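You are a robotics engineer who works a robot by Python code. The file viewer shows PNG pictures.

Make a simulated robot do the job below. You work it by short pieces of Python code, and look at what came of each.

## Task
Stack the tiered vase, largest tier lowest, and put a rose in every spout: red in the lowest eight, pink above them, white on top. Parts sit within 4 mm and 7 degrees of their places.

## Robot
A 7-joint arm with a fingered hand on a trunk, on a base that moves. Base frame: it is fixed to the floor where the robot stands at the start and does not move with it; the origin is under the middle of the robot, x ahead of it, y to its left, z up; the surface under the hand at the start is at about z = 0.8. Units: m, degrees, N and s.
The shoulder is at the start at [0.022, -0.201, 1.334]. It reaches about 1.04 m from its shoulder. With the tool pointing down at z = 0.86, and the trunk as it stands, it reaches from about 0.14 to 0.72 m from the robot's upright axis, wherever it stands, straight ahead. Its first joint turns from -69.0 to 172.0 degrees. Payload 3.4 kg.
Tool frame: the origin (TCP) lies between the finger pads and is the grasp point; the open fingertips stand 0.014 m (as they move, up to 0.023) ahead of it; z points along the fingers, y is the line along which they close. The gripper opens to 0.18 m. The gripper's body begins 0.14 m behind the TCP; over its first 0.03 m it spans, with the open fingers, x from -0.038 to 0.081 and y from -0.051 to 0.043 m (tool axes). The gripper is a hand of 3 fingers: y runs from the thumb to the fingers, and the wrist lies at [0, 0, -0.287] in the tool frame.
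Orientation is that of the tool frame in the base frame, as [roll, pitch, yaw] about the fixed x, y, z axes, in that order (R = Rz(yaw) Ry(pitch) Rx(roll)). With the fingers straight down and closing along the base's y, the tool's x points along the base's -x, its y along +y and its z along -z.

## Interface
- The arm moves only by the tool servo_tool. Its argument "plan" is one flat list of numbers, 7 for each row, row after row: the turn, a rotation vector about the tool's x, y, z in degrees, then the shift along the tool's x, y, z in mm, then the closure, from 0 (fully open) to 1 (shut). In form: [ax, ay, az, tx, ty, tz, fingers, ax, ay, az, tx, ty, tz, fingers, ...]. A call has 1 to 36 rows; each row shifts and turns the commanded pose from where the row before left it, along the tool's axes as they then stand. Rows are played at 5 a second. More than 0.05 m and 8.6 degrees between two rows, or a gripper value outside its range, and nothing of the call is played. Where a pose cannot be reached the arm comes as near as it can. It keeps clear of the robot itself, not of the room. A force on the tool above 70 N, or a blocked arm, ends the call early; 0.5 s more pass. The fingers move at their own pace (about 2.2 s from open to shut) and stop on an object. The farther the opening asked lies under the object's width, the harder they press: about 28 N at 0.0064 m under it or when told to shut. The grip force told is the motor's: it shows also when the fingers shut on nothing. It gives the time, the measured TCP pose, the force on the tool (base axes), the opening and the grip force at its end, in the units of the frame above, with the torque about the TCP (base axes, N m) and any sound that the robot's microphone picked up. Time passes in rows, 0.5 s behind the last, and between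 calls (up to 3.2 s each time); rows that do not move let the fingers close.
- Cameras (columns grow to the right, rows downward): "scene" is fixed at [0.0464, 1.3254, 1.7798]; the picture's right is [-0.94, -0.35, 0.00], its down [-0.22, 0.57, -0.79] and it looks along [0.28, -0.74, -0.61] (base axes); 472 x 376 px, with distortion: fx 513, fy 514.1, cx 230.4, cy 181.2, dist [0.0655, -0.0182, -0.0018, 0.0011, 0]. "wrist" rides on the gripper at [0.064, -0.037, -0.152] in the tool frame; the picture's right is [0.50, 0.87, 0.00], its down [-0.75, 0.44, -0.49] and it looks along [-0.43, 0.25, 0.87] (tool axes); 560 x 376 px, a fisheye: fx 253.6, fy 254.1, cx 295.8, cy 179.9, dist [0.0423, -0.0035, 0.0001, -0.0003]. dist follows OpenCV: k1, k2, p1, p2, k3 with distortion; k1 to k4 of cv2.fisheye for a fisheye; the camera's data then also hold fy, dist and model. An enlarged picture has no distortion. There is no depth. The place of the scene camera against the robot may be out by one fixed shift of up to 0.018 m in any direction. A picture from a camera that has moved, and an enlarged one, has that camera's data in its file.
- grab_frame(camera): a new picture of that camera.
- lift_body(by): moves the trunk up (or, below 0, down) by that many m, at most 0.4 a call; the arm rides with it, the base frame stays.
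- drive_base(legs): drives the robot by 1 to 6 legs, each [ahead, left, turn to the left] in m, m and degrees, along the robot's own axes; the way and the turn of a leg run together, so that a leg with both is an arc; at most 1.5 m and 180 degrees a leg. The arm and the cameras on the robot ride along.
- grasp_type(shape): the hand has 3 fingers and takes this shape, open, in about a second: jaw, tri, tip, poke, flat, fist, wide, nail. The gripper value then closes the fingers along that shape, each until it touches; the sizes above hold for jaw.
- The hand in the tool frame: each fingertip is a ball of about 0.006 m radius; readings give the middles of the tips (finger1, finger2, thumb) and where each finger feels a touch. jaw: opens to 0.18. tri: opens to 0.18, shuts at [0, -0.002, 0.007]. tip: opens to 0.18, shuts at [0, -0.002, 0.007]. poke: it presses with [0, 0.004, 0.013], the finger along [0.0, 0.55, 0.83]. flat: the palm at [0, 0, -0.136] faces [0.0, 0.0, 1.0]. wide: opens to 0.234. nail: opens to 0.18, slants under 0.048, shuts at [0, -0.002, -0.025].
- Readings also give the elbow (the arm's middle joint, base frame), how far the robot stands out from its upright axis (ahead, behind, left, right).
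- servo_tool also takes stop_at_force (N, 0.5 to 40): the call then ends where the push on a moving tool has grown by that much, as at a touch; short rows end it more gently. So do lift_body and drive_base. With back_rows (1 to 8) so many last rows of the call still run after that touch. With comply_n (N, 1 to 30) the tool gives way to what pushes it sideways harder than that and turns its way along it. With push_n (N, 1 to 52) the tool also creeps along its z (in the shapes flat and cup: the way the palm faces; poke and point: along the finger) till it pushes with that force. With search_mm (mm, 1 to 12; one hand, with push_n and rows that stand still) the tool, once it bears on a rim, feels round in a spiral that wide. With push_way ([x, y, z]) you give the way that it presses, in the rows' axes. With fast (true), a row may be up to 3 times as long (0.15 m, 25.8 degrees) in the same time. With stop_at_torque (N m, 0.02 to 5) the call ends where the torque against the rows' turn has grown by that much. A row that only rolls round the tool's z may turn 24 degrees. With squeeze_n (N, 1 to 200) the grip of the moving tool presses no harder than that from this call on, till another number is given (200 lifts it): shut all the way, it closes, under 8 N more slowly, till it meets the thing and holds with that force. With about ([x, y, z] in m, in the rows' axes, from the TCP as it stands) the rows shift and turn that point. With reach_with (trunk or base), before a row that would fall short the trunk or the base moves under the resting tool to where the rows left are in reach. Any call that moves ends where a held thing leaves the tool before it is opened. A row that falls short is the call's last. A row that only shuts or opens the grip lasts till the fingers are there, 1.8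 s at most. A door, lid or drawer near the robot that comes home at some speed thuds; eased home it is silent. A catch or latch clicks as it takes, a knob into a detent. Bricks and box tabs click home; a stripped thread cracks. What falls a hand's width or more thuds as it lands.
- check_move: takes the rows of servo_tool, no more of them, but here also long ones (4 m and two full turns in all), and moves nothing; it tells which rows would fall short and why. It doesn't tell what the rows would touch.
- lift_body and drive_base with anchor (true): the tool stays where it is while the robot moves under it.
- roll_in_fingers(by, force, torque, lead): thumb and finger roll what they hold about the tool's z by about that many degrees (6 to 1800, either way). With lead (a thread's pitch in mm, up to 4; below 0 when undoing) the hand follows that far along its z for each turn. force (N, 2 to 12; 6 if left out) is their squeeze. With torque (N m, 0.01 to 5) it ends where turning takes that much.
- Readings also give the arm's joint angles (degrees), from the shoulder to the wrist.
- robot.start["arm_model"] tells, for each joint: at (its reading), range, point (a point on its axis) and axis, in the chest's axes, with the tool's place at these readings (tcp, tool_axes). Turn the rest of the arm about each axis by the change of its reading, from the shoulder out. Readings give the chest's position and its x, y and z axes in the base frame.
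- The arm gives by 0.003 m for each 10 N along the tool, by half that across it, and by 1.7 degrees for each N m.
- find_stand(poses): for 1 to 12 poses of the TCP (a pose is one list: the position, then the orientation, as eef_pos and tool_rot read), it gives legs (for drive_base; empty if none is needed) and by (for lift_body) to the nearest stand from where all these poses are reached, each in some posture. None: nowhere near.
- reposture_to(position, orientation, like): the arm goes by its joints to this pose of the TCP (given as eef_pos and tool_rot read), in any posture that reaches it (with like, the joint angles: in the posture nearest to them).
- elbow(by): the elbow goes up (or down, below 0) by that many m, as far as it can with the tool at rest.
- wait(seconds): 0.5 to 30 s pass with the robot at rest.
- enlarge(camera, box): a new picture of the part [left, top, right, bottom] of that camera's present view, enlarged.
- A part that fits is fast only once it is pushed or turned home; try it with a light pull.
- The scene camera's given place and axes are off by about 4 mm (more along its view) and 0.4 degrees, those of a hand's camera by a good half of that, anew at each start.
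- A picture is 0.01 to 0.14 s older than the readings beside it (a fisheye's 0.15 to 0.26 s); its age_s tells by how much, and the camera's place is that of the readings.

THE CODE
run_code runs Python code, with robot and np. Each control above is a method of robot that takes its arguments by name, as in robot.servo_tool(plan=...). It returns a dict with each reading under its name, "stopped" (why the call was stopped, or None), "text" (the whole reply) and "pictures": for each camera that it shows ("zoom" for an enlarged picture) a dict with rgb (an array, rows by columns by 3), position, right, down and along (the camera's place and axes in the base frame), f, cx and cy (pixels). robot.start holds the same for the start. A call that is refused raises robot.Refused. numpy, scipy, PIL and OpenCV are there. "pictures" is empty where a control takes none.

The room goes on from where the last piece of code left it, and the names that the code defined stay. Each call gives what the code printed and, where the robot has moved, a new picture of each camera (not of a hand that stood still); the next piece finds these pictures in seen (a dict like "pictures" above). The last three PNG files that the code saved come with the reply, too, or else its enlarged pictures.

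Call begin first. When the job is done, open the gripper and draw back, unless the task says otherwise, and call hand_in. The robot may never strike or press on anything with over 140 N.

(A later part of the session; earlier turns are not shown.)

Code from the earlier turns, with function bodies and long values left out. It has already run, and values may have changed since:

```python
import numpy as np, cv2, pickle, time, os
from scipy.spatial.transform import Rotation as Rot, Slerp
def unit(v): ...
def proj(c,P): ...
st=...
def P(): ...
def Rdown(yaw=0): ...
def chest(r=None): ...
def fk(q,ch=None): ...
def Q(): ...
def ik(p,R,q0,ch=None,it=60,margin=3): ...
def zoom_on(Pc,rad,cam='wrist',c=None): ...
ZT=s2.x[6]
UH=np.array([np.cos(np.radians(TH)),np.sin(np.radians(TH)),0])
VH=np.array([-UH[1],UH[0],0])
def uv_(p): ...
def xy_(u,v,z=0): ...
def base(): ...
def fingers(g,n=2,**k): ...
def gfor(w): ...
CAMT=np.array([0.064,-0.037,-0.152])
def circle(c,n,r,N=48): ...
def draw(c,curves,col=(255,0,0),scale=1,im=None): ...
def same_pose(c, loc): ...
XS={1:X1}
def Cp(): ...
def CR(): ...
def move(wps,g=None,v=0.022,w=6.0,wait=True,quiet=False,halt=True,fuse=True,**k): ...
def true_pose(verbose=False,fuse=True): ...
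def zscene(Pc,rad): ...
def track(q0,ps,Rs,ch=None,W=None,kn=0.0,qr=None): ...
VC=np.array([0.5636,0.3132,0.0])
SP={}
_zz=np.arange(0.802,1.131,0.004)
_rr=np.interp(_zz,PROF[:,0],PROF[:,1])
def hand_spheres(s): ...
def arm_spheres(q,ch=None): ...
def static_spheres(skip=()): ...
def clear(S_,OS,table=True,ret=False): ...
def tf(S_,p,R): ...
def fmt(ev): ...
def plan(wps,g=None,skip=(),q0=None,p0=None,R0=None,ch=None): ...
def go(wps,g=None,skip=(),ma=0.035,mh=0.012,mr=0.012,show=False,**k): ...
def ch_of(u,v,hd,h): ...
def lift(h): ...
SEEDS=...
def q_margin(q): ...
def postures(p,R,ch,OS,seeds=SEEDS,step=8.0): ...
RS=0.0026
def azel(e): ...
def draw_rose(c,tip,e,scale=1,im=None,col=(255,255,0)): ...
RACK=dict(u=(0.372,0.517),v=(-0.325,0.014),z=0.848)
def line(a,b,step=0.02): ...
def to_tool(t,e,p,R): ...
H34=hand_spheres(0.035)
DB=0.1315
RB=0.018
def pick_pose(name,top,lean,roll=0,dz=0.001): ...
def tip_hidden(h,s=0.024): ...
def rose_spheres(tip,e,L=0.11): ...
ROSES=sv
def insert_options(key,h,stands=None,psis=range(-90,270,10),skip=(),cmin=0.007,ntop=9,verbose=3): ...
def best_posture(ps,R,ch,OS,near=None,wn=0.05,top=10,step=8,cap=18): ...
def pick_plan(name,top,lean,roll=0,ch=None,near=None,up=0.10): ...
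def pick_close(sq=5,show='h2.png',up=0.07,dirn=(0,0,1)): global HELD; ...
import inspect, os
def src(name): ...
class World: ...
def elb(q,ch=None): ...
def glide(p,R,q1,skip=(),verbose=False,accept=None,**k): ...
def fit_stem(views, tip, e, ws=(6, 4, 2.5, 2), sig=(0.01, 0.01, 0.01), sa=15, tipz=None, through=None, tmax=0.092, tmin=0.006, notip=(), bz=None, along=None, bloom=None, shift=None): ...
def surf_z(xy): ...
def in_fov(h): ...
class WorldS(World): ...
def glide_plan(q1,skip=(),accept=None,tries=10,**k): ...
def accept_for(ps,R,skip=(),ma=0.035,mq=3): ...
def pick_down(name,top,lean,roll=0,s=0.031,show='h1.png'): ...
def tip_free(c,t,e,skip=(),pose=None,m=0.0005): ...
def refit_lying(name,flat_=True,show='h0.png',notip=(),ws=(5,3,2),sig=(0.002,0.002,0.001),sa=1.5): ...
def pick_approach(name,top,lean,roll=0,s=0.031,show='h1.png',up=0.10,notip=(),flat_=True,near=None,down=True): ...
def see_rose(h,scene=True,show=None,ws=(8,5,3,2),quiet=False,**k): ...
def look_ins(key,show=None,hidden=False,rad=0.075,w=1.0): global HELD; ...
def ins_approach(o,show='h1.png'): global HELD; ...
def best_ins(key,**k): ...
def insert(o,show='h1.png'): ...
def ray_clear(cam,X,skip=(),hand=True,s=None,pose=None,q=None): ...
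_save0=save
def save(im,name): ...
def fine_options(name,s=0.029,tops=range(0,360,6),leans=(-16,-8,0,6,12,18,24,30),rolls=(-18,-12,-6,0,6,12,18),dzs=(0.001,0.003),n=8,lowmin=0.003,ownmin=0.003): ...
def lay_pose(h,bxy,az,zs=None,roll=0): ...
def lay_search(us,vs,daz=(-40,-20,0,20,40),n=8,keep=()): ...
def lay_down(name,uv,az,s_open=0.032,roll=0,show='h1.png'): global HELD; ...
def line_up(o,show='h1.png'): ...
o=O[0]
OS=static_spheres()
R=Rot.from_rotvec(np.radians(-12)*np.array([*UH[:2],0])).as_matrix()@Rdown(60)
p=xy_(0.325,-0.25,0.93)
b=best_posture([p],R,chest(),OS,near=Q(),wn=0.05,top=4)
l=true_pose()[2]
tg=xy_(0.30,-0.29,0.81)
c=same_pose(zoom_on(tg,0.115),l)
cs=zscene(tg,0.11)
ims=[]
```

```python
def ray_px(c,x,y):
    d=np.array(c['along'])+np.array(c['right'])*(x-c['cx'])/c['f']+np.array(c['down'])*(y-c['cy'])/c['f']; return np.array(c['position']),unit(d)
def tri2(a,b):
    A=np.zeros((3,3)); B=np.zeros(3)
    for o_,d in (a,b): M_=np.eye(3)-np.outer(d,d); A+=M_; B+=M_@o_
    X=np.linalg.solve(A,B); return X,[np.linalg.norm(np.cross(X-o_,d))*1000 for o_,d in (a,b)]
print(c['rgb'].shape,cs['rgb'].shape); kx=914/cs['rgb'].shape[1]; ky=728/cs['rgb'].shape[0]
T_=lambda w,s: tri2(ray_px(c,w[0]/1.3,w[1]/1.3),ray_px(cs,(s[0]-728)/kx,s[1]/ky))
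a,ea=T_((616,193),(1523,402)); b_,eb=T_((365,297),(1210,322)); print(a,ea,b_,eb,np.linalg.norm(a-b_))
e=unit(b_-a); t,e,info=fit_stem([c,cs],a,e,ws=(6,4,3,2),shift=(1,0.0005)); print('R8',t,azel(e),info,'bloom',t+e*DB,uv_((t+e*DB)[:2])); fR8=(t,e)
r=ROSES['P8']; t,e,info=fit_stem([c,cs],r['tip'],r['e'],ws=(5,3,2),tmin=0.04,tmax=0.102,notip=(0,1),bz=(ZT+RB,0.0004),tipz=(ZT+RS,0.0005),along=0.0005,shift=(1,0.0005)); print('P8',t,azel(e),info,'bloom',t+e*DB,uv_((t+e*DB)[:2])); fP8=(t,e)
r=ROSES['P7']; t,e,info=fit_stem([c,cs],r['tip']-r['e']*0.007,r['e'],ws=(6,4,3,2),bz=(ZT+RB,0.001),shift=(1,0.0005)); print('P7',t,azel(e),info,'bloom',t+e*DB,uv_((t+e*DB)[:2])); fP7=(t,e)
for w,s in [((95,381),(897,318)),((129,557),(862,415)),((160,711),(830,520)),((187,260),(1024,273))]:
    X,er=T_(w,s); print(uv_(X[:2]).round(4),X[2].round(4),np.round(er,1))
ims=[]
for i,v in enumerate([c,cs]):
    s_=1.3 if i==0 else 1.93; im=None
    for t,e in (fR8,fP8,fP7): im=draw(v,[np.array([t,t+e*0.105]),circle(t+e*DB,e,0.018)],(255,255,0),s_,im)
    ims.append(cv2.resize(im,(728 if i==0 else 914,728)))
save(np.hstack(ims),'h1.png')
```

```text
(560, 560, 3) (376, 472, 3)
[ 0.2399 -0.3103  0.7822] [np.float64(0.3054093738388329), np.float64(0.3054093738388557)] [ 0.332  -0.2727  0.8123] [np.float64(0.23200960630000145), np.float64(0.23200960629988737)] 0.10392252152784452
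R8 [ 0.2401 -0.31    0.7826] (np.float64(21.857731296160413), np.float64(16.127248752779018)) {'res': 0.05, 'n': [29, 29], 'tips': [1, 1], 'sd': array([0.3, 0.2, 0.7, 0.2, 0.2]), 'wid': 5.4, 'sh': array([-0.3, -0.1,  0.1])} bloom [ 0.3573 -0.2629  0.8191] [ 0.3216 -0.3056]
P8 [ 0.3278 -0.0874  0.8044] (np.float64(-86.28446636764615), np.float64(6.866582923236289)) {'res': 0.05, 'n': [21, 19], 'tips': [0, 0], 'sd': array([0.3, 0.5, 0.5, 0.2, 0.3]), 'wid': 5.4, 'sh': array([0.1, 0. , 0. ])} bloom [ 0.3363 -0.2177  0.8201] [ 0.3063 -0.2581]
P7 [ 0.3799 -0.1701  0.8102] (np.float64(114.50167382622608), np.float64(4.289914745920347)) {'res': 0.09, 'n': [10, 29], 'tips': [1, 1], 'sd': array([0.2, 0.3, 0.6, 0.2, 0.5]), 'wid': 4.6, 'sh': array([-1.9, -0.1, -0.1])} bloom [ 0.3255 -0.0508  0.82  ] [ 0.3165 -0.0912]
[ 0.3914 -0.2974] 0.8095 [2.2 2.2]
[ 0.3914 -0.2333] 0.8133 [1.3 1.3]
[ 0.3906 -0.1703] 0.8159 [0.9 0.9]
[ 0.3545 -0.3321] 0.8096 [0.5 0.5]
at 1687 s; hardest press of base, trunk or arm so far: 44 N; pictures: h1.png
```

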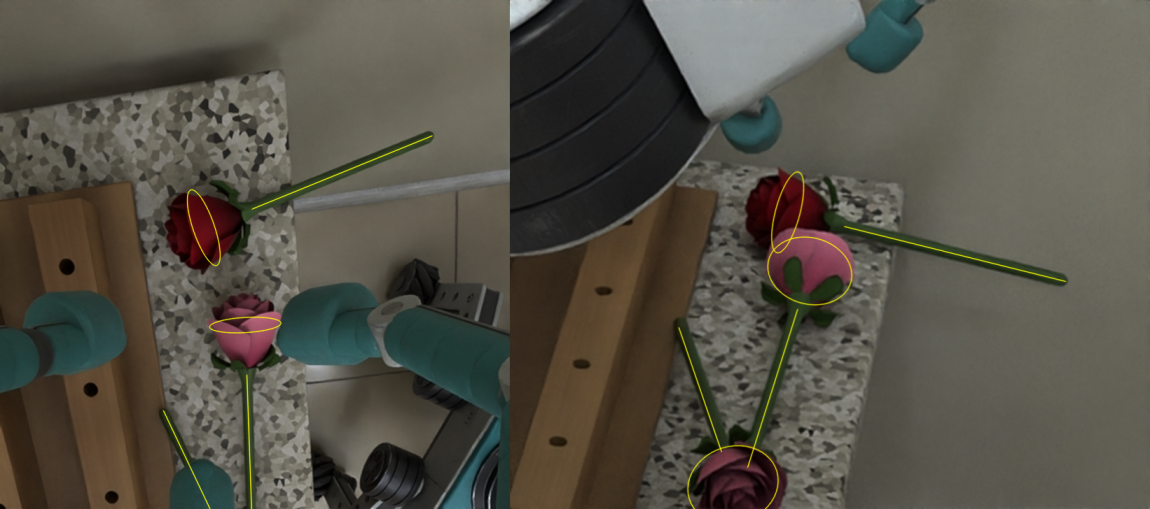

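```python
for n,f in (('R8',fR8),('P8',fP8),('P7',fP7)): ROSES[n].update(tip=f[0],e=f[1])
for w in [(95,381),(129,557),(160,711),(42,291),(122,286)]:
    o_,d=ray_px(c,w[0]/1.3,w[1]/1.3); X=o_+d*(0.847-o_[2])/d[2]; print(uv_(X[:2]).round(4))
o_,d=ray_px(c,300/1.3,116/1.3); X=o_+d*(ZT-o_[2])/d[2]; print('counter side edge',uv_(X[:2]).round(4))
RACK.update(u=(0.374,0.517),v=(-0.325,0.016)); PLATE=dict(u=(0.3545,0.536),v=(-0.333,0.026),z=0.8105)
def clear(S_,OS,table=True,ret=False):
    c=S_[:,:3]; r=S_[:,3]; u=c@UH; v=c@VH; D={}
    D['backwall']=0.851-u-r; D['sidewall']=v+0.395-r
    if table: D['table']=np.hypot(np.maximum(0,0.276-u),np.maximum(0,c[:,2]-np.where((v>0.36)&(u>0.33)&(u<0.70),0.8105,0.802)))-r
    bx=lambda B: np.sqrt(np.maximum(0,np.maximum(B['u'][0]-u,u-B['u'][1]))**2+np.maximum(0,np.maximum(B['v'][0]-v,v-B['v'][1]))**2+np.maximum(0,c[:,2]-B['z'])**2)
    D['rack']=np.minimum(bx(RACK),bx(PLATE))-r
    D['gifts']=np.hypot(np.maximum(0,0.74-v),np.maximum(0,c[:,2]-0.85))+np.maximum(0,0.3-u)-r
    rad=np.hypot(c[:,0]-VC[0],c[:,1]-VC[1]); D['vase']=np.hypot(np.maximum(0,rad[:,None]-_rr),c[:,2:3]-_zz).min(1)-r
    O,names=OS; dd=np.sqrt(np.maximum(0,(c*c).sum(1)[:,None]+(O[:,:3]**2).sum(1)[None]-2*c@O[:,:3].T))-r[:,None]-O[None,:,3]; k=dd.argmin(1); D['obj']=dd[np.arange(len(c)),k]
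    if ret:
        D['_names']=[names[i] for i in k]; return D
    n=min(D,key=lambda a:D[a].min()); i=D[n].argmin()
    return D[n][i],(names[k[i]] if n=='obj' else n),int(i)
F8=fine_options('R8',n=6,s=0.029,tops=range(0,360,4),leans=(-24,-16,-8,0,6,12,18,24,30))
sv=ROSES.pop('P8'); print('without P8'); F8b=fine_options('R8',n=4,s=0.029,leans=(-24,-16,-8,0,6,12,18,24,30)); ROSES['P8']=sv
FP8=fine_options('P8',n=5,s=0.029,tops=range(0,360,4),leans=(-24,-16,-8,0,6,12,18,24,30))
```

```text
[ 0.3836 -0.2956]
[ 0.3837 -0.2393]
[ 0.3833 -0.1829]
[ 0.3943 -0.3231]
[ 0.3699 -0.3212]
counter side edge [ 0.3103 -0.3712]
   R8 13.3 top 292 lean -8 roll 0: 4 sidewall (low 4 own 6 vis 10) dz 1 fov 246
   R8 13.0 top 296 lean -8 roll 0: 5 sidewall (low 4 own 4 vis 11) dz 1 fov 250
   R8 13.0 top 288 lean -8 roll 0: 4 sidewall (low 4 own 8 vis 8) dz 1 fov 242
   R8 12.0 top 284 lean -8 roll 0: 3 P8 (low 4 own 9 vis 7) dz 1 fov 237
   R8 10.8 top 52 lean -8 roll 0: 4 sidewall (low 4 own 6 vis -5) dz 1 fov 172
   R8 10.8 top 172 lean -8 roll 0: 4 sidewall (low 4 own 6 vis 32) dz 1 fov -12
without P8
   R8 13.6 top 276 lean -8 roll 0: 4 rack (low 5 own 13 vis 3) dz 1 fov 226
   R8 13.2 top 294 lean -8 roll 0: 4 sidewall (low 4 own 5 vis 10) dz 1 fov 248
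   R8 13.1 top 282 lean -8 roll 0: 4 sidewall (low 5 own 10 vis 6) dz 1 fov 234
   R8 13.0 top 288 lean -8 roll 0: 4 sidewall (low 4 own 8 vis 8) dz 1 fov 242
   P8 15.8 top 120 lean 6 roll 6: 8 rack (low 4 own 3 vis 28) dz 1 fov 7
   P8 15.8 top 0 lean 6 roll 6: 8 rack (low 4 own 3 vis 10) dz 1 fov 246
   P8 15.1 top 4 lean 0 roll 6: 7 R8 (low 7 own 4 vis 11) dz 1 fov 253
   P8 15.0 top 4 lean 6 roll 6: 6 R8 (low 4 own 5 vis 12) dz 1 fov 243
   P8 15.0 top 4 lean 0 roll 12: 7 R8 (low 5 own 4 vis 11) dz 1 fov 254
at 1687 s; hardest press of base, trunk or arm so far: 44 N; pictures: none, as the robot has not moved
```

```python
RACK.update(u=(0.370,0.517))
for w in [(425,303),(600,279),(725,262)]:
    o_,d=ray_px(c,w[0]/1.3,w[1]/1.3); X=o_+d*(0-o_[2])/d[2]; print('baseboard foot',uv_(X[:2]).round(4))
OS=static_spheres(('R8',)); r=ROSES['R8']; H=hand_spheres(0.029); Hc=hand_spheres(0.024); st_=rose_spheres(r['tip'],r['e'])[:-2]; out=[]
for top in list(range(270,312,3))+list(range(30,72,3))+list(range(150,192,3)):
    for lean in (-20,-16,-12,-8,-4,0):
        for roll in range(-16,17,2):
            for dz in (0.001,0.003):
                p,R=pick_pose('R8',top,lean,roll,dz); A=tf(H,p,R); B=tf(Hc,p,R)
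                low=(np.hypot(np.maximum(0,0.276-A[:,:3]@UH),np.maximum(0,A[:,2]-ZT))-A[:,3]).min()
                if low<0.0015: continue
                own=(np.linalg.norm(B[:39,None,:3]-st_[None,:,:3],axis=2)-B[:39,None,3]-0.003).min()
                D=clear(np.vstack([A,B]+[tf(H,p-R[:,2]*d,R) for d in (0.012,0.025,0.05,0.1)]),OS,table=False,ret=True)
                w_,k_,ob=D['sidewall'].min(),D['rack'].min(),D['obj'].min(); h=to_tool(r['tip'],r['e'],p,R)
                out.append((min(w_-0.007,k_,ob+0.001,own,low+0.002)-(dz-0.001)*0.5,top,lean,roll,dz,w_,k_,ob,low,own,tip_hidden(h),in_fov(h)))
out.sort(key=lambda t:-t[0])
for t in [t for t in out if t[1]>200][:8]+[t for t in out if t[1]<200][:3]: print('%.1f top %d lean %d roll %d dz %.0f wall %.0f rack %.0f obj %.0f low %.0f own %.0f vis %.0f fov %.0f'%(t[0]*1000,t[1],t[2],t[3],t[4]*1000,*(np.array(t[5:10])*1000),t[10],t[11]))
```

```text
baseboard foot [ 0.1514 -0.3777]
baseboard foot [-0.0771 -0.3769]
baseboard foot [-0.2362 -0.3762]
4.0 top 294 lean -8 roll -4 dz 1 wall 13 rack 4 obj 9 low 2 own 5 vis 11 fov 249
3.9 top 288 lean -8 roll -4 dz 1 wall 13 rack 4 obj 5 low 2 own 7 vis 9 fov 243
3.9 top 291 lean -8 roll -4 dz 1 wall 13 rack 4 obj 7 low 2 own 6 vis 10 fov 246
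3.8 top 297 lean -8 roll -2 dz 1 wall 11 rack 5 obj 10 low 3 own 4 vis 12 fov 252
3.5 top 297 lean -8 roll -4 dz 1 wall 14 rack 4 obj 10 low 2 own 4 vis 12 fov 252
3.5 top 288 lean -8 roll -6 dz 1 wall 16 rack 3 obj 5 low 2 own 7 vis 9 fov 244
3.4 top 294 lean -8 roll -6 dz 1 wall 16 rack 3 obj 9 low 2 own 5 vis 11 fov 250
3.4 top 291 lean -8 roll -6 dz 1 wall 16 rack 3 obj 7 low 2 own 6 vis 10 fov 247
4.0 top 54 lean -8 roll -4 dz 1 wall 13 rack 4 obj 9 low 2 own 5 vis -5 fov 165
4.0 top 174 lean -8 roll -4 dz 1 wall 13 rack 4 obj 9 low 2 own 5 vis 31 fov -7
3.8 top 57 lean -8 roll -2 dz 1 wall 11 rack 5 obj 10 low 3 own 4 vis -4 fov 159
at 1687 s; hardest press of base, trunk or arm so far: 44 N; pictures: none, as the robot has not moved
```

```python
pk=(294,-8,-5)
for hgt in (None,1.40):
    ch=None if hgt is None else ch_of(*uv_(base()),base()[2],hgt)
    b=pick_plan('R8',*pk,ch=ch); print(hgt,b)
    if b: print(clear(arm_spheres(b[3],ch),OS))
p,R=pick_pose('R8',*pk); h=to_tool(ROSES['R8']['tip'],ROSES['R8']['e'],p,R)
O=insert_options((1,2),h,skip=('R8',),verbose=3,ntop=16)
for d in (0,0.05,0.1):
    D=clear(tf(hand_spheres(0.029),p-R[:,2]*d,R),OS,ret=True); i=D['sidewall'].argmin(); print(d,i,D['sidewall'][i],np.sort(D['sidewall'])[:5].round(3),np.argsort(D['sidewall'])[:5])
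```

```text
None (np.float64(-18.43451450385487), np.float64(3.2933877462306764), array([  59.1143,   41.4463,  117.1421,  128.2271,  -58.9978, -100.9555,   29.1775]), array([ 56.8654,  38.9132, 130.2424, 119.3487, -49.8299, -88.5472,  32.594 ]), np.float64(0.031586775492461354))
(np.float64(0.03158677549976501), 'sidewall', 9)
1.4 (np.float64(8.351087371725527), np.float64(10.107159022855534), array([  45.0946,   29.7025,  127.0123,  123.369 ,  -43.2304, -101.2799,   40.7168]), array([ 42.7136,  26.4785, 135.5742, 111.5547, -36.0952, -88.2763,  45.1374]), np.float64(0.04521431804571107))
(np.float64(0.04524326913037512), 'sidewall', 9)
    (1, 2) stand None psi 210 score 40: hand 34 P6, posture 16 arm 111, scene 28, q [-31, -5, 4, 133, 80, 61, 92]
    (1, 2) stand None psi 200 score 39: hand 39 spout22, posture 15 arm 135, scene 27, q [-26, -4, 2, 134, 87, 71, 84]
    (1, 2) stand None psi 220 score 35: hand 18 table, posture 18 arm 86, scene 28, q [-36, -5, 6, 130, 71, 52, 103]
0 4 0.014845743279479193 [0.015 0.02  0.024 0.024 0.027] [4 7 6 8 5]
0.05 4 0.017259827490812736 [0.017 0.023 0.026 0.026 0.029] [4 7 6 8 5]
0.1 4 0.01967391170214628 [0.02  0.025 0.028 0.029 0.031] [4 7 6 8 5]
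at 1687 s; hardest press of base, trunk or arm so far: 44 N; pictures: none, as the robot has not moved
```

```python
print(st.r['trunk travel left (down, up)'],chest()[0])
lift(1.415)
b=pick_plan('R8',*pk); print(b)
p,R=pick_pose('R8',*pk); fingers(gfor(2*(0.029-0.006)))
glide(p-R[:,2]*0.10,R,b[2],accept=accept_for(line(p-R[:,2]*0.1,p),R,('R8',),ma=0.038),mh=0.018,ma=0.04)
r=ROSES['R8']; l=true_pose()[2]; c=same_pose(zoom_on(r['tip']+r['e']*0.08,0.10),l); cs=zscene(r['tip']+r['e']*0.1,0.11)
t,e,info=fit_stem([c,cs],r['tip'],r['e'],ws=(5,3,2),sig=(0.002,)*3,sa=1.5,bz=(ZT+RB,0.001),shift=(1,0.0005),along=0.0005); print((t+e*DB-r['tip']-r['e']*DB)*1000,info,l['nloc'])
save(np.hstack([draw_rose(c,t,e),cv2.resize(draw_rose(cs,t,e),(703,560))]),'h0.png')
print(fmt(plan([(p,R)],None,('R8',))))
```

```text
[-0.426, 0.116] [-0.1014  0.0441  1.3209]
chest z 1.416 t 1689.9 p [0.3526, -0.2059, 1.0228] F [0.1, -0.04, 0.52] w 0.0571 gf 0.0 q [90, 29, 109, 131, -74, -64, 114] elb(0.43 0.14 1.40)   
(np.float64(-32.15882191045871), np.float64(-10.005974134825838), array([ 88.6354,  60.208 , 124.4873, 120.5984, -60.885 , -65.5443,  10.5211]), array([ 81.6995,  71.0469, 145.7604, 107.6288, -56.4851, -50.3024,   4.0206]), np.float64(0.004988051730348324))
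Traceback (most recent call last):
  File "code183", line 5, in <module>
    glide(p-R[:,2]*0.10,R,b[2],accept=accept_for(line(p-R[:,2]*0.1,p),R,('R8',),ma=0.038),mh=0.018,ma=0.04)
    ~~~~~^^^^^^^^^^^^^^^^^^^^^^^^^^^^^^^^^^^^^^^^^^^^^^^^^^^^^^^^^^^^^^^^^^^^^^^^^^^^^^^^^^^^^^^^^^^^^^^^^^
  File "code127", line 66, in glide
    pl=glide_plan(q1,skip,accept,**k)
  File "code150", line 9, in glide_plan
    try: path=improve(WS,rrt(WS,q0,q1,seed=seed,iters=400),tolS,n=60,seed=seed)
                         ~~~^^^^^^^^^^^^^^^^^^^^^^^^^^^^^^
Halt: rrt ends (np.float64(0.021600000000000022), 'bent') (np.float64(-0.024940089643649993), 'arm sidewall')
at 1691 s; hardest press of base, trunk or arm so far: 44 N; pictures: scene, wrist
```

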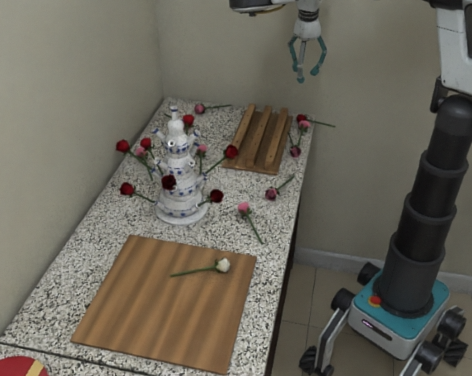

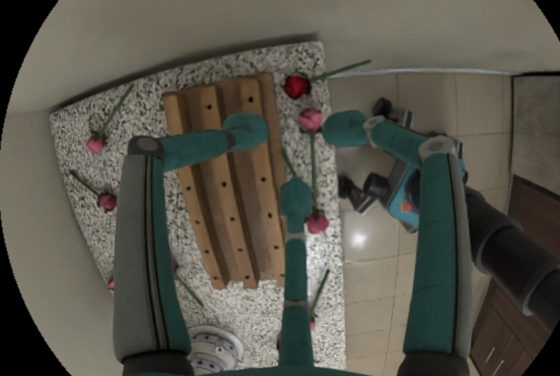

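```python
OS=static_spheres(('R8',)); L=postures(p,R,chest(),OS,seeds=[Q(),[45,30,127,123,-43,-101,41]]+SEEDS,step=5)
seen_=[]
for sc_,q,c_,n_ in L:
    if any(np.abs(q-u).max()<9 for u in seen_): continue
    seen_.append(q); qs,bad=track(q,line(p,p-R[:,2]*0.1),[R]*7)
    print('%.1f'%sc_,q.round(0),'arm %.0f %s'%(c_*1000,n_),'up:',qs[-1].round(0),'%.0f'%(1000*min(clear(arm_spheres(x),OS)[0] for x in qs)),'marg %.0f'%min(q_margin(x).min() for x in qs))
    if len(seen_)>7: break
```

```text
19.5 [ 31.  12. 127. 113. -24. -95.  62.] arm 64 sidewall up: [  32.   16.  122.  125.  -29. -110.   58.] 64 marg 5
16.7 [ 23.   4. 120. 114. -15. -98.  73.] arm 76 sidewall up: [  23.    8.  117.  127.  -19. -115.   71.] 76 marg 0
14.9 [  14.   -3.  113.  116.   -7. -100.   85.] arm 88 sidewall up: [  31.   15.  122.  125.  -28. -111.   59.] 66 marg 1
14.9 [   5.   -8.  104.  118.    1. -100.   97.] arm 98 sidewall up: [ -17.  -12.   91.  135.   20. -112.  121.] 98 marg 1
13.0 [ 39.  21. 134. 111. -31. -90.  51.] arm 51 sidewall up: [  41.   24.  127.  124.  -38. -103.   46.] 51 marg 12
12.5 [-45. -11.  61. 123.  30. -81. 145.] arm 87 sidewall up: [-50. -11.  68. 137.  38. -92. 150.] 65 marg 7
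11.3 [ -5. -12.  95. 119.   9. -99. 108.] arm 105 sidewall up: [ -20.  -12.   89.  135.   22. -111.  124.] 105 marg 3
9.6 [-33. -13.  71. 122.  25. -88. 135.] arm 115 sidewall up: [ -37.  -13.   77.  137.   33. -101.  139.] 115 marg 7
at 1691 s; hardest press of base, trunk or arm so far: 44 N; pictures: none, as the robot has not moved
```

```python
up=0.085; q1,ok=ik(p-R[:,2]*up,R,[35,19,124,123,-33,-105,53]); print(q1,ok)
glide(p-R[:,2]*up,R,q1,accept=accept_for(line(p-R[:,2]*up,p),R,('R8',),ma=0.045),mh=0.018,ma=0.045)
r=ROSES['R8']; l=true_pose()[2]; c=same_pose(zoom_on(r['tip']+r['e']*0.08,0.10),l); cs=zscene(r['tip']+r['e']*0.1,0.11)
t,e,info=fit_stem([c,cs],r['tip'],r['e'],ws=(5,3,2),sig=(0.002,)*3,sa=1.5,bz=(ZT+RB,0.001),shift=(1,0.0005),along=0.0005); print((t+e*DB-r['tip']-r['e']*DB)*1000,info,l['nloc'])
save(np.hstack([draw_rose(c,t,e),cv2.resize(draw_rose(cs,t,e),(703,560))]),'h0.png')
print(fmt(plan([(p,R)],None,('R8',))))
```

```text
[  35.9022   18.7558  125.3248  122.8923  -31.9709 -104.977    53.334 ] True
     plan 0: 1 legs 19 steps worst 2 []
glide(18s) t 1701.4 p [0.3425, -0.2638, 0.9062] F [-0.11, 0.12, 0.06] w 0.0457 gf 0.1 q [37, 21, 127, 122, -34, -104, 50] elb(0.32 0.06 1.12)   
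[ 0.2277 -0.0331  0.2299] {'res': 0.04, 'n': [29, 29], 'tips': [1, 1], 'sd': array([0.4, 0.2, 0.6, 0.2, 0.2]), 'wid': 5.2, 'sh': array([-0.4, -0.1,  0. ])} 23
arm 54 sidewall@0, hand 2 table@7, rose 1000 @0, ikerr 0.3, q [37, 18, 132, 112, -29, -91, 55] marg [103, 41, 15, 22, 131, 12, 117]
at 1701 s; hardest press of base, trunk or arm so far: 44 N; pictures: scene, wrist, h0.png
```

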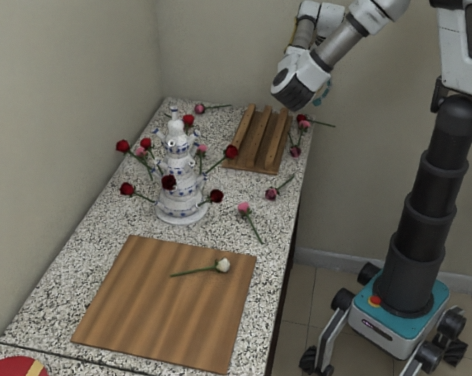

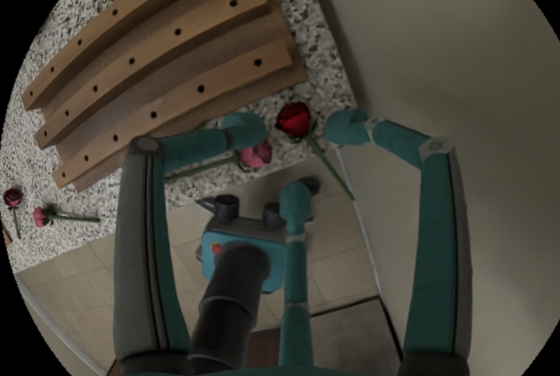

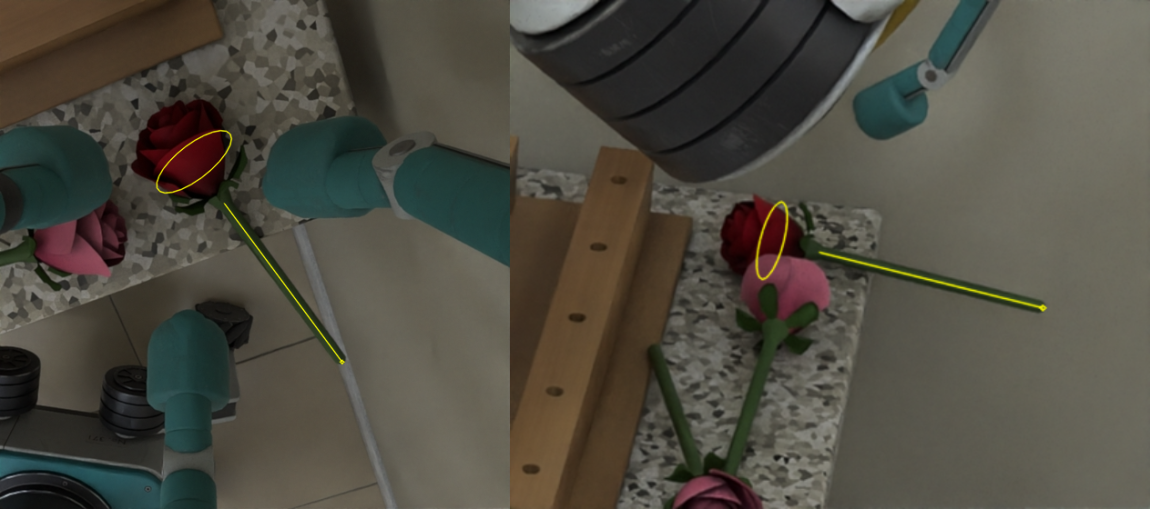

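```python
ROSES['R8'].update(tip=t,e=e); r=ROSES['R8']; p,R=pick_pose('R8',*pk)
move((p-R[:,2]*0.04,R),v=0.005,stop_at_force=1.5); tp,tR,l=true_pose(); print(((tp-p+R[:,2]*0.04)*1000).round(1),l['nloc'],clear(arm_spheres(Q()),OS))
move((p-R[:,2]*0.0005,R),v=0.003,stop_at_force=1.5); tp,tR,l=true_pose(); print(((tp-p)*1000).round(1),l['nloc'],clear(arm_spheres(Q()),OS))
c=same_pose(zoom_on(r['tip']+r['e']*0.085,0.09),l); cs=zscene(p,0.08)
t,e,info=fit_stem([c],r['tip'],r['e'],ws=(5,3,2),sig=(0.003,0.003,0.0003),sa=0.2); h=to_tool(t,e,tp,tR); print('bloom in tool',((h[0]+h[1]*DB)*1000).round(1),info)
save(np.hstack([draw_rose(c,t,e),cv2.resize(cs['rgb'],(703,560))]),'h1.png'); st.pick=('R8',tp,tR)
```

```text
err [ 2.1  1.3 -1.5] [-0.2 -0.   0. ] t 1705.3 p [0.3481, -0.2629, 0.8663] F [-0.34, 0.1, -0.07] w 0.0457 gf 0.1 q [37, 19, 129, 118, -30, -98, 53] elb(0.31 0.07 1.12)   
[-0.7  0.1  1.1] 25 (np.float64(0.05284163578354283), 'sidewall', 9)
err [0.7 0.  1.7] [-0.2 -0.   0. ] t 1710.4 p [0.3558, -0.2628, 0.8241] F [0.01, -0.23, 0.2] w 0.0457 gf 0.1 q [36, 18, 132, 112, -28, -92, 54] elb(0.30 0.07 1.12)   
[ 0.6  1.2 -0.8] 23 (np.float64(0.05308422860847722), 'sidewall', 9)
bloom in tool [0.6 1.  5.2] {'res': 0.04, 'n': [29], 'tips': [1], 'sd': array([0.4, 0.2, 0.3, 0.1, 0.2]), 'wid': 5.0, 'sh': array([0., 0., 0.])}
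at 1710 s; hardest press of base, trunk or arm so far: 44 N; pictures: scene, wrist, h1.png
```

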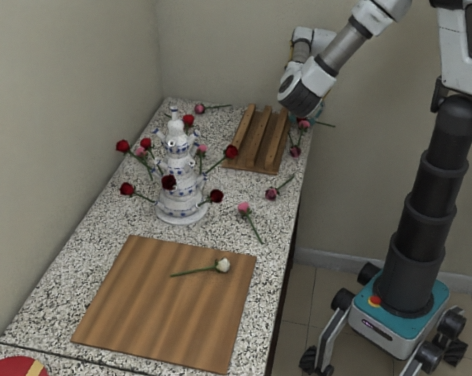

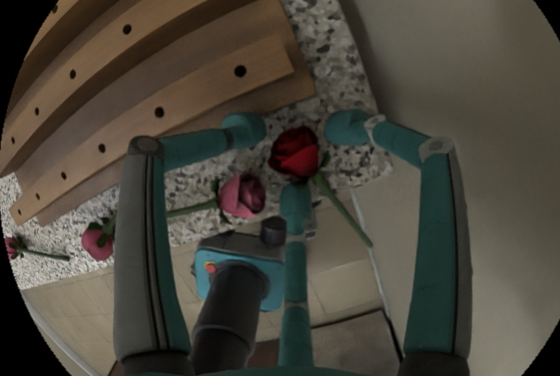

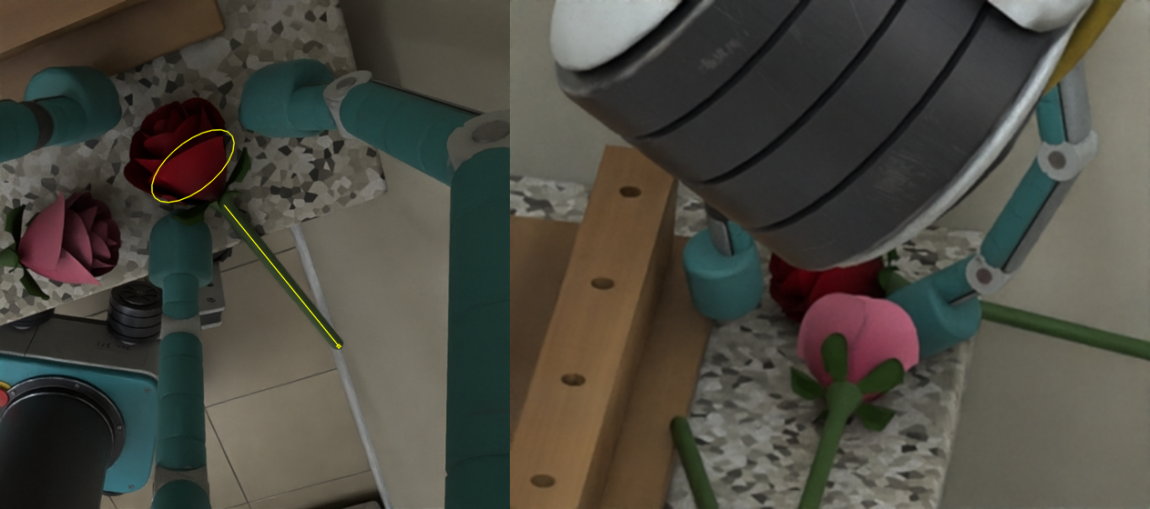

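```python
ROSES['R8'].update(tip=t,e=e)
pick_close(dirn=-CR()[:,2],up=0.075,show='h1.png')
d=VH*0.07+UH*0.05+np.array([0,0,0.02]); ev=plan([(Cp()+d,CR())]); print(fmt(ev))
```

```text
closed t 1713.5 p [0.3558, -0.2628, 0.8241] F [0.0, -0.17, 0.19] w 0.0339 gf 4.8 q [36, 18, 132, 112, -28, -92, 54] elb(0.30 0.07 1.12)   touch 3
lifted t 1719.7 p [0.3443, -0.2613, 0.8992] F [0.29, 0.1, -0.31] w 0.0337 gf 5.0 q [38, 20, 127, 122, -33, -103, 51] elb(0.32 0.07 1.13)   touch 3
   rose in hand: tip [-46.1 123.6  19.1] bloom [-0.1  1.1  5.7] res 0.05 n [32, 27] tips [1, 1] sd [0.4 0.2 0.5] sh [-0.2 -0.   0. ] loc 27
arm 60 sidewall@0, hand 26 sidewall@0, rose 46 rack@4, ikerr 0.2, q [49, 13, 117, 125, -40, -98, 59] marg [105, 36, 21, 19, 124, 13, 113]
at 1720 s; hardest press of base, trunk or arm so far: 44 N; pictures: scene, wrist, h1.png
```

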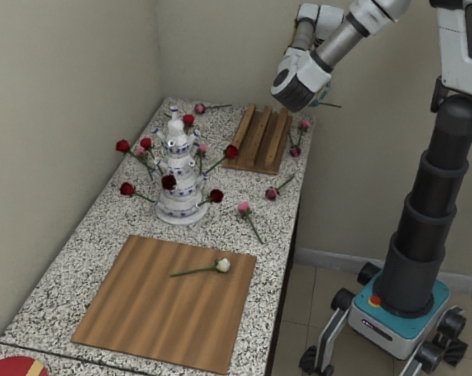

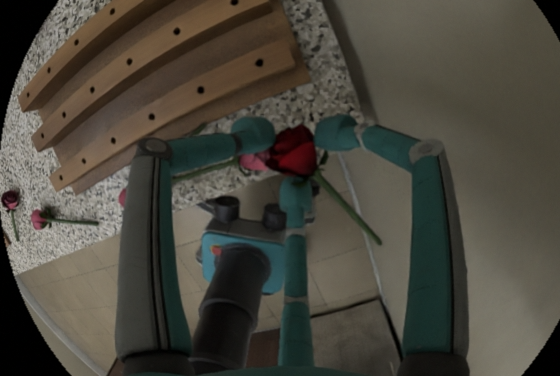

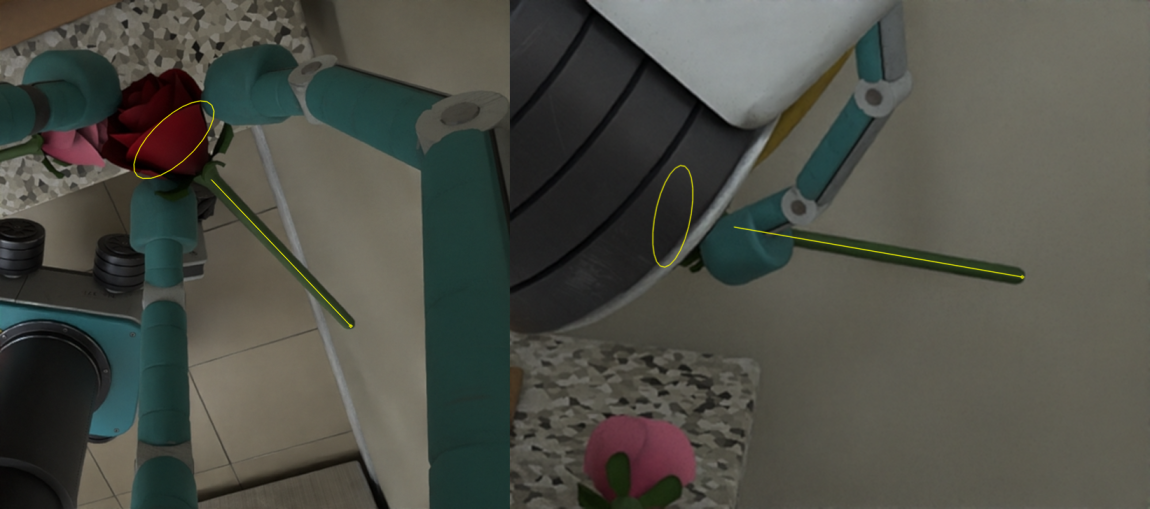

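```python
go((Cp()+VH*0.09+UH*0.07+np.array([0,0,0.03]),CR()),v=0.015,show=True)
O=best_ins((1,2)); o=O[0]
m=ins_approach(o)
```

```text
plan: arm 60 sidewall@0, hand 26 sidewall@0, rose 47 rack@3, ikerr 0.3, q [52, 12, 113, 124, -43, -96, 62] marg [105, 35, 21, 20, 121, 13, 110]
err [2.1 0.7 0. ] [-0. -0.  0.] t 1723.4 p [0.4011, -0.1625, 0.9292] F [0.28, 0.32, -0.24] w 0.034 gf 5.0 q [51, 12, 113, 125, -43, -97, 61] elb(0.32 0.16 1.17)   touch 3
    37 (1, 2) stand None psi 200 score 43: hand 34 P6, posture 22 arm 126, scene 28, q [-23, -1, -1, 116, 82, 78, 104]
    37 (1, 2) stand None psi 210 score 43: hand 28 P6, posture 32 arm 100, scene 28, q [-28, 9, -6, 114, 80, 80, 110]
    26 (1, 2) stand None psi 190 score 31: hand 23 rose@22, posture 6 arm 37, scene 25, q [-17, -15, 9, 95, -107, -76, -58]
     no plan ['stuck [-22, -4, 8, 117, 46, 61, 109]', 'stuck [-24, -4, 20, 111, 60, 59, 105]', 'stuck [-24, -4, 3, 116, 74, 71, 103]', 'stuck [6, -6, 42, 107, 35, 46, 86]', 'stuck [-15, -6, 38, 103, 34, 55, 113]', 'stuck [-18, -3, 13, 119, 48, 53, 92]', 'stuck [-8, -5, 45, 112, 51, 34, 80]', 'stuck [-8, -3, 36, 115, 57, 55, 102]', 'stuck [-13, -6, 46, 105, 50, 35, 86]', 'stuck [-13, -5, 39, 100, 36, 48, 61]']
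Traceback (most recent call last):
  File "code188", line 3, in <module>
    m=ins_approach(o)
  File "code152", line 33, in ins_approach
    glide(o['pe'],R,o['q'],accept=accept_for(line(o['pe'],pp)+line(pp,o['p'])[1:]+line(o['p'],o['p']-R[:,2]*o['ret'])[1:],R,ma=min(0.04,o['arm']-0.008),mq=2))
    ~~~~~^^^^^^^^^^^^^^^^^^^^^^^^^^^^^^^^^^^^^^^^^^^^^^^^^^^^^^^^^^^^^^^^^^^^^^^^^^^^^^^^^^^^^^^^^^^^^^^^^^^^^^^^^^^^^^^^^^^^^^^^^^^^^^^^^^^^^^^^^^^^^^^^^^^^^
  File "code127", line 67, in glide
    if pl is None: raise Halt('no glide plan')
                   ^^^^^^^^^^^^^^^^^^^^^^^^^^^
Halt: no glide plan
at 1723 s; hardest press of base, trunk or arm so far: 44 N; pictures: scene, wrist
```

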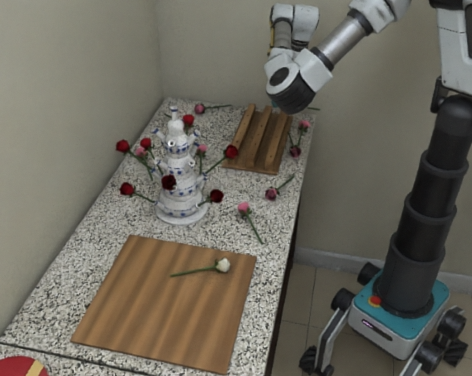

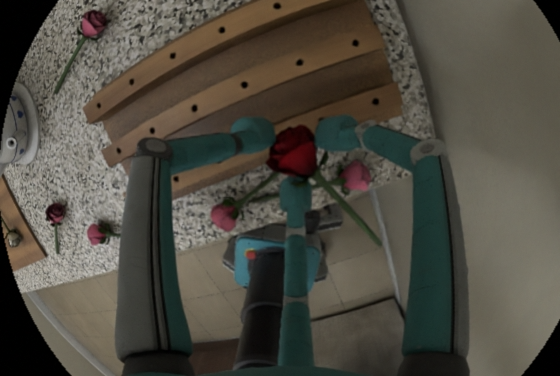

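```python
W=World()
for q in [[-22,-4,8,117,46,61,109],[-24,-4,20,111,60,59,105],[-24,-4,3,116,74,71,103],[6,-6,42,107,35,46,86],o['q'],O[1]['q']]:
    q=np.array(q,float); print(q.round(0),W.slack(q,True),fk(q)[0].round(3),elb(q).round(3))
print(o['pe'],O[1]['pe'],o['ce'],O[1]['ce'])
```

```text
[-22.  -4.   8. 117.  46.  61. 109.] (np.float64(-0.0009939472909613334), 'body') [0.469 0.173 1.177] [ 0.018 -0.117  1.045]
[-24.  -4.  20. 111.  60.  59. 105.] (np.float64(0.010573406538556346), 'body') [0.542 0.069 1.077] [ 0.019 -0.133  1.05 ]
[-24.  -4.   3. 116.  74.  71. 103.] (np.float64(0.0012890004292200608), 'body') [0.465 0.143 1.031] [ 0.011 -0.127  1.05 ]
[  6.  -6.  42. 107.  35.  46.  86.] (np.float64(-0.0030708203713530335), 'body') [0.633 0.069 1.265] [0.091 0.046 1.033]
[-23.  -1.  -1. 116.  82.  78. 104.] (np.float64(0.009044376494444326), 'hand spout12') [0.458 0.142 1.008] [ 0.032 -0.133  1.048]
[-28.   9.  -6. 114.  80.  80. 110.] (np.float64(0.008999800453441377), 'hand spout12') [0.458 0.142 1.008] [ 0.079 -0.179  1.061]
[0.4577 0.1425 1.0079] [0.4577 0.1417 1.0073] 0.03879999999999856 0.03879999999999856
at 1723 s; hardest press of base, trunk or arm so far: 44 N; pictures: none, as the robot has not moved
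```

```python
def _slack(s,q,info=False,mb=0.012):
    p,R,pts,axs=fk(q,s.ch); A=arm_spheres(q,s.ch); H=tf(s.H,p,R); c1=clear(A,s.OS); c2=clear(H,s.OS)
    B=np.vstack([A[4:],H]); L=(B[:,:3]-s.ch[0])@s.ch[1]
    body=(np.linalg.norm(np.stack([np.maximum(0,np.abs(L[:,0])-0.03),np.maximum(0,np.abs(L[:,1])-np.where(L[:,2]>-0.3,0.08,0.0)),np.maximum(0,L[:,2]-0.3)]),axis=0)-0.085-B[:,3]).min()
    up=(np.linalg.norm(H[:,None,:3]-A[None,:5,:3],axis=2)-H[:,None,3]-A[None,:5,3]).min()
    wall=(A[:7,:3]@VH+0.395-A[:7,3]).min()
    v=[(c1[0]-s.ma,'arm '+c1[1]),(c2[0]-s.mh,'hand '+c2[1]),(body-mb,'body'),(up-0.02,'upper arm'),((q_margin(q).min()-1.0)*0.01,'limit'),((1.72-max(H[:,2].max(),A[:,2].max()))+0.1,'high'),((wall-s.mw)*0.4,'wall')]
    return min(v) if info else min(v)[0]
World.slack=_slack
def _slackS(s,q,info=False):
    v=min(_slack(s,q,True,0.04),((q_margin(q)[[0,1,2,4,5,6]].min()-12)*0.0015,'limit'),((q[3]-24)*0.001,'straight'),((142-q[3])*0.002,'bent'))
    return v if info else v[0]
WorldS.slack=_slackS
o=O[1]; m=ins_approach(o)
```

```text
plan 0: 4 legs 54 steps worst 9 []
glide(55s) t 1747.7 p [0.4567, 0.1409, 1.0083] F [0.0, -0.1, 0.0] w 0.0346 gf 5.7 q [-27, -9, 7, 114, 67, 62, 116] elb(-0.04 -0.12 1.06)   touch 3
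   rose in hand: tip [-42.  124.6  22.2] bloom [-0.   0.9  6.5] res 0.05 n [29, 30] tips [1, 1] sd [1.  0.6 0.4] sh [ 3.5 -0.3  1.6] loc 0
   tip 14.3 mm out, off [2.5 0.6 1.4] (3.0), at rim 3.1, angle 0.6 | res 0.05 n [32, 25] tips [1, 0] sd [0.8 0.6 0.4] sh [2.8 0.1 0.6] loc 0 h [-42.2 124.8  23.4]
   tip 6.6 mm out, off [ 1.4 -4.  -2.3] (4.8), at rim 5.1, angle 2.0 | res 0.06 n [31, 26] tips [1, 0] sd [0.8 0.5 0.4] sh [3.2 0.1 0.6] loc 0 h [-38.3 126.4  22.4]
   tip 5.0 mm out, off [1.7 1.4 1.6] (2.7), at rim 2.8, angle 1.4 | res 0.04 n [33, 27] tips [1, 0] sd [0.8 0.6 0.4] sh [3.1 0.1 0.6] loc 0 h [-44.2 123.8  24.3]
   tip 5.2 mm out, off [1.5 1.  1.3] (2.3), at rim 2.3, angle 0.7 | res 0.06 n [33, 26] tips [1, 0] sd [0.8 0.5 0.4] sh [2.8 0.1 0.6] loc 0 h [-43.2 124.5  24.7]
at 1757 s; hardest press of base, trunk or arm so far: 44 N; pictures: scene, wrist, h1.png
```

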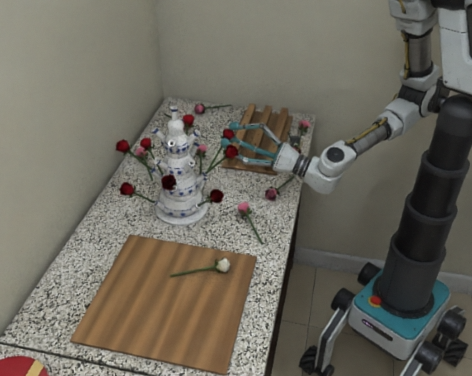

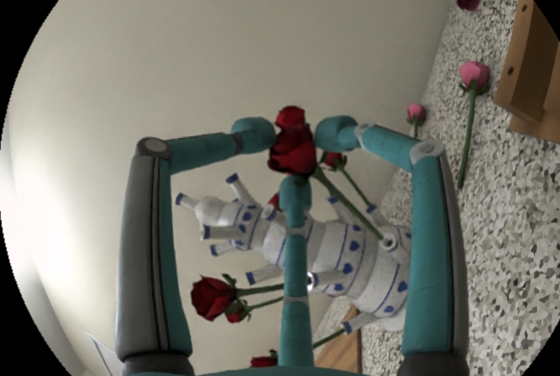

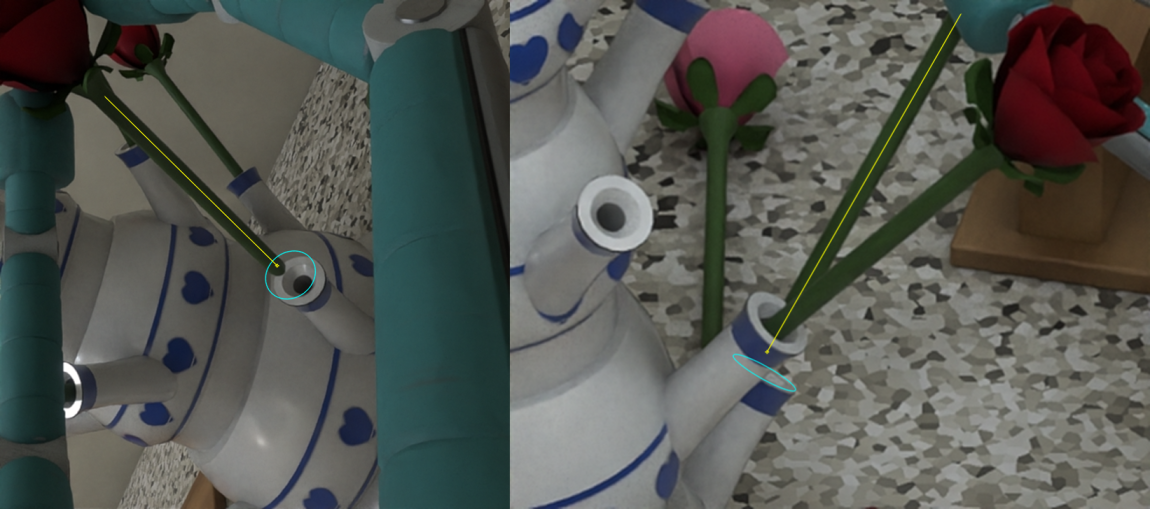

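```python
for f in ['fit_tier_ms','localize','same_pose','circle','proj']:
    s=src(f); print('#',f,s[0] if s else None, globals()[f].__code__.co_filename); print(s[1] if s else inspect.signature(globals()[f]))
print(st.bias, XS)
```

```text
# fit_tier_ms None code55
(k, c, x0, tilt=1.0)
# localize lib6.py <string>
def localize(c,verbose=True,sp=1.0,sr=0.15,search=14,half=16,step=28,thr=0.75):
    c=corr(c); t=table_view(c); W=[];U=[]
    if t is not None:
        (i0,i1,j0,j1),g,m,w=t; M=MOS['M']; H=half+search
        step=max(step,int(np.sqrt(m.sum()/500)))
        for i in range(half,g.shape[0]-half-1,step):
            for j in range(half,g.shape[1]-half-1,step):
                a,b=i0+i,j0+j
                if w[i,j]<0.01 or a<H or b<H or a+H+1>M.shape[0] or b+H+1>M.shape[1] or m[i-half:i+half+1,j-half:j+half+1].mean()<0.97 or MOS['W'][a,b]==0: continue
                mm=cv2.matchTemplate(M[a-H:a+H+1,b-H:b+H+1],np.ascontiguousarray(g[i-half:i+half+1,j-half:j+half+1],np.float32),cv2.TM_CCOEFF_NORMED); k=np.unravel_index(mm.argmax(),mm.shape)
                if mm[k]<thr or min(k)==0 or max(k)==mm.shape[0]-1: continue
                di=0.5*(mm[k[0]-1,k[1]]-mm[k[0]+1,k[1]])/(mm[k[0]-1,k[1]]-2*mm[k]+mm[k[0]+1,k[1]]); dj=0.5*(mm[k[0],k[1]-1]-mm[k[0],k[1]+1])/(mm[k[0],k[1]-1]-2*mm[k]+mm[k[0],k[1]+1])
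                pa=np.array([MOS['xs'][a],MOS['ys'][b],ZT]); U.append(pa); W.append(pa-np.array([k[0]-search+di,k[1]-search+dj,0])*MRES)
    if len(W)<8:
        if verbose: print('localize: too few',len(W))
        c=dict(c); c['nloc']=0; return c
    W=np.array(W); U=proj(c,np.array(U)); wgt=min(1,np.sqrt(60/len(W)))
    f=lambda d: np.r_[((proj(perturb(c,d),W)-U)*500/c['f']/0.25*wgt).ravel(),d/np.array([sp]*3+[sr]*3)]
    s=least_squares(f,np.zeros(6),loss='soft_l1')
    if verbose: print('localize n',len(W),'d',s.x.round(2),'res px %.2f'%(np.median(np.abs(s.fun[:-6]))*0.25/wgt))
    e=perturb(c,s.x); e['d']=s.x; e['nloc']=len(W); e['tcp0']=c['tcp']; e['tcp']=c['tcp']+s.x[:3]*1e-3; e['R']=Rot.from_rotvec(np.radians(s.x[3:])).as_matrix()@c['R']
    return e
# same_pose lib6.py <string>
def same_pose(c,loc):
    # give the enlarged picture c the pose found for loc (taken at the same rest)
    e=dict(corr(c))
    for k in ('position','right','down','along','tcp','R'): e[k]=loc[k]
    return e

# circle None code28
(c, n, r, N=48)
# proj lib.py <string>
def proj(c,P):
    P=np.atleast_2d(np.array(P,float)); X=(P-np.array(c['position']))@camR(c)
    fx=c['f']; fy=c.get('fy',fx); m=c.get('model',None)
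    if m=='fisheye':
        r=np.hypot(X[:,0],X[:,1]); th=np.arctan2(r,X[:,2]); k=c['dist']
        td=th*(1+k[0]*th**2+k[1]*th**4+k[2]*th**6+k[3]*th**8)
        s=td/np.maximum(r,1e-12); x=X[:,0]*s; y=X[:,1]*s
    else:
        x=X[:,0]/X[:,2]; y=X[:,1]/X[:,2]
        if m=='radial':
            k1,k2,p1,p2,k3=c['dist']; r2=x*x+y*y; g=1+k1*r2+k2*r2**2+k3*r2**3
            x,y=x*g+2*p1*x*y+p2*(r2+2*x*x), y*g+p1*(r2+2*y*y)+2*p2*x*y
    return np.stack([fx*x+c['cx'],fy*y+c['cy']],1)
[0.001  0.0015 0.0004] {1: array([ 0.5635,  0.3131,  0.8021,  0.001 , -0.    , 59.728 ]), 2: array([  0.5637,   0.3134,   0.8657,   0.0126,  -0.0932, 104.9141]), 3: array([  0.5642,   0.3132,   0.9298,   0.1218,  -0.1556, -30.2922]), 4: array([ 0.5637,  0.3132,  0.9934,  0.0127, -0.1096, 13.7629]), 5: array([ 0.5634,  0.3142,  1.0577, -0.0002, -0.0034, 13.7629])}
at 1757 s; hardest press of base, trunk or arm so far: 44 N; pictures: none, as the robot has not moved
```

```python
from scipy import ndimage as ndi
def rim_points(cam,pose,keys=None):
    PP=[];TT=[];K=[]
    for key,(r,a,az) in SP.items():
        if keys is not None and key not in keys: continue
        v=unit(cam-r); b1=unit(np.cross(a,[0.1,0.2,1] if key[0]<5 else [1,0,0])); b2=np.cross(a,b1)
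        if ray_clear(cam,r+v*0.001,skip=(key,),pose=pose)<-0.002: continue
        th=np.linspace(0,2*np.pi,40,endpoint=False); n=np.cos(th)[:,None]*b1+np.sin(th)[:,None]*b2; tg=np.cross(a,n)
        m=np.ones(40,bool) if v@a>0.1 else n@v>0
        PP.append((r+n*0.0091)[m]); TT.append(tg[m]); K.append(key)
        if v@a>0.45: PP.append((r+n*0.006)[::2]); TT.append(tg[::2])
    return (np.vstack(PP),np.vstack(TT),K) if PP else (None,None,[])
def vase_loc(c,pose,rng_=6,prior=(0,0,0),sig=3.0):
    Pn,Tn,K=rim_points(np.array(c['position']),pose)
    if Pn is None: return None
    im=cv2.GaussianBlur(c['rgb'].astype(np.float32),(0,0),0.9); gx=cv2.Sobel(im,cv2.CV_32F,1,0)/8; gy=cv2.Sobel(im,cv2.CV_32F,0,1)/8
    uv=proj(c,Pn); t=proj(c,Pn+Tn*0.0005)-uv; t/=np.linalg.norm(t,axis=1)[:,None]; n=np.c_[-t[:,1],t[:,0]]
    ok=(uv>14).all(1)&(uv[:,0]<im.shape[1]-15)&(uv[:,1]<im.shape[0]-15)&((Pn-c['position'])@np.array(c['along'])>0.03); Pn,uv,n=Pn[ok],uv[ok],n[ok]
    if len(Pn)<30: return None
    J=np.stack([(proj(c,Pn-d*1e-3)-uv) for d in np.eye(3)],-1); gX=gx.mean(2); gY=gy.mean(2)
    def score(D):
        U=uv[None]+np.einsum('nij,mj->mni',J,D); co=[U[...,1].ravel(),U[...,0].ravel()]
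        a=ndi.map_coordinates(gX,co,order=1,mode='nearest').reshape(U.shape[:2]); b=ndi.map_coordinates(gY,co,order=1,mode='nearest').reshape(U.shape[:2])
        gn=np.abs(a*n[:,0]+b*n[:,1]); gt=np.abs(-a*n[:,1]+b*n[:,0]); return (np.sqrt(np.maximum(gn-gt,0)+1)-1).mean(1)
    G=lambda c0,r,s: np.array(np.meshgrid(*[np.arange(-r,r+1e-6,s)]*3)).reshape(3,-1).T+c0
    D=G(np.array(prior,float),rng_,0.6); S=np.concatenate([score(x) for x in np.array_split(D,8)]); S0=np.median(S); S2=S*(1-0.02*((D-prior)**2).sum(1)/sig**2); d=D[S2.argmax()]
    D=G(d,1.0,0.2); S=score(D); d=D[(S*(1-0.02*((D-prior)**2).sum(1)/sig**2)).argmax()]
    return dict(d=d,score=S.max(),base=S0,n=len(Pn),keys=K,pts=Pn)
l=true_pose(fuse=False)[2]; c=same_pose(zoom_on(np.array([*VC[:2],0.96]),0.14),l); t0=time.time(); v=vase_loc(c,(l['tcp'],l['R'])); print({k:x for k,x in v.items() if k!='pts'},time.time()-t0, 'tcp-P',(l['tcp']-P())*1000)
im=np.ascontiguousarray(cv2.resize(c['rgb'],None,fx=1.6,fy=1.6))
for x in proj(c,v['pts']-v['d']*1e-3): cv2.circle(im,(int(x[0]*1.6+0.3),int(x[1]*1.6+0.3)),1,(255,0,0),-1)
save(im,'h1.png')
```

```text
{'d': array([ 1.8, -0.2,  3. ]), 'score': np.float64(2.069074632144377), 'base': np.float64(0.3835398886307791), 'n': 480, 'keys': [(1, 0), (1, 1), (1, 2), (1, 3), (2, 0), (2, 2), (2, 3), (3, 0), (3, 1), (3, 2), (3, 3), (4, 0), (4, 1), (4, 2), (4, 3), (5, 0)]} 0.6208305358886719 tcp-P [0. 0. 0.]
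at 1757 s; hardest press of base, trunk or arm so far: 44 N; pictures: h1.png
```

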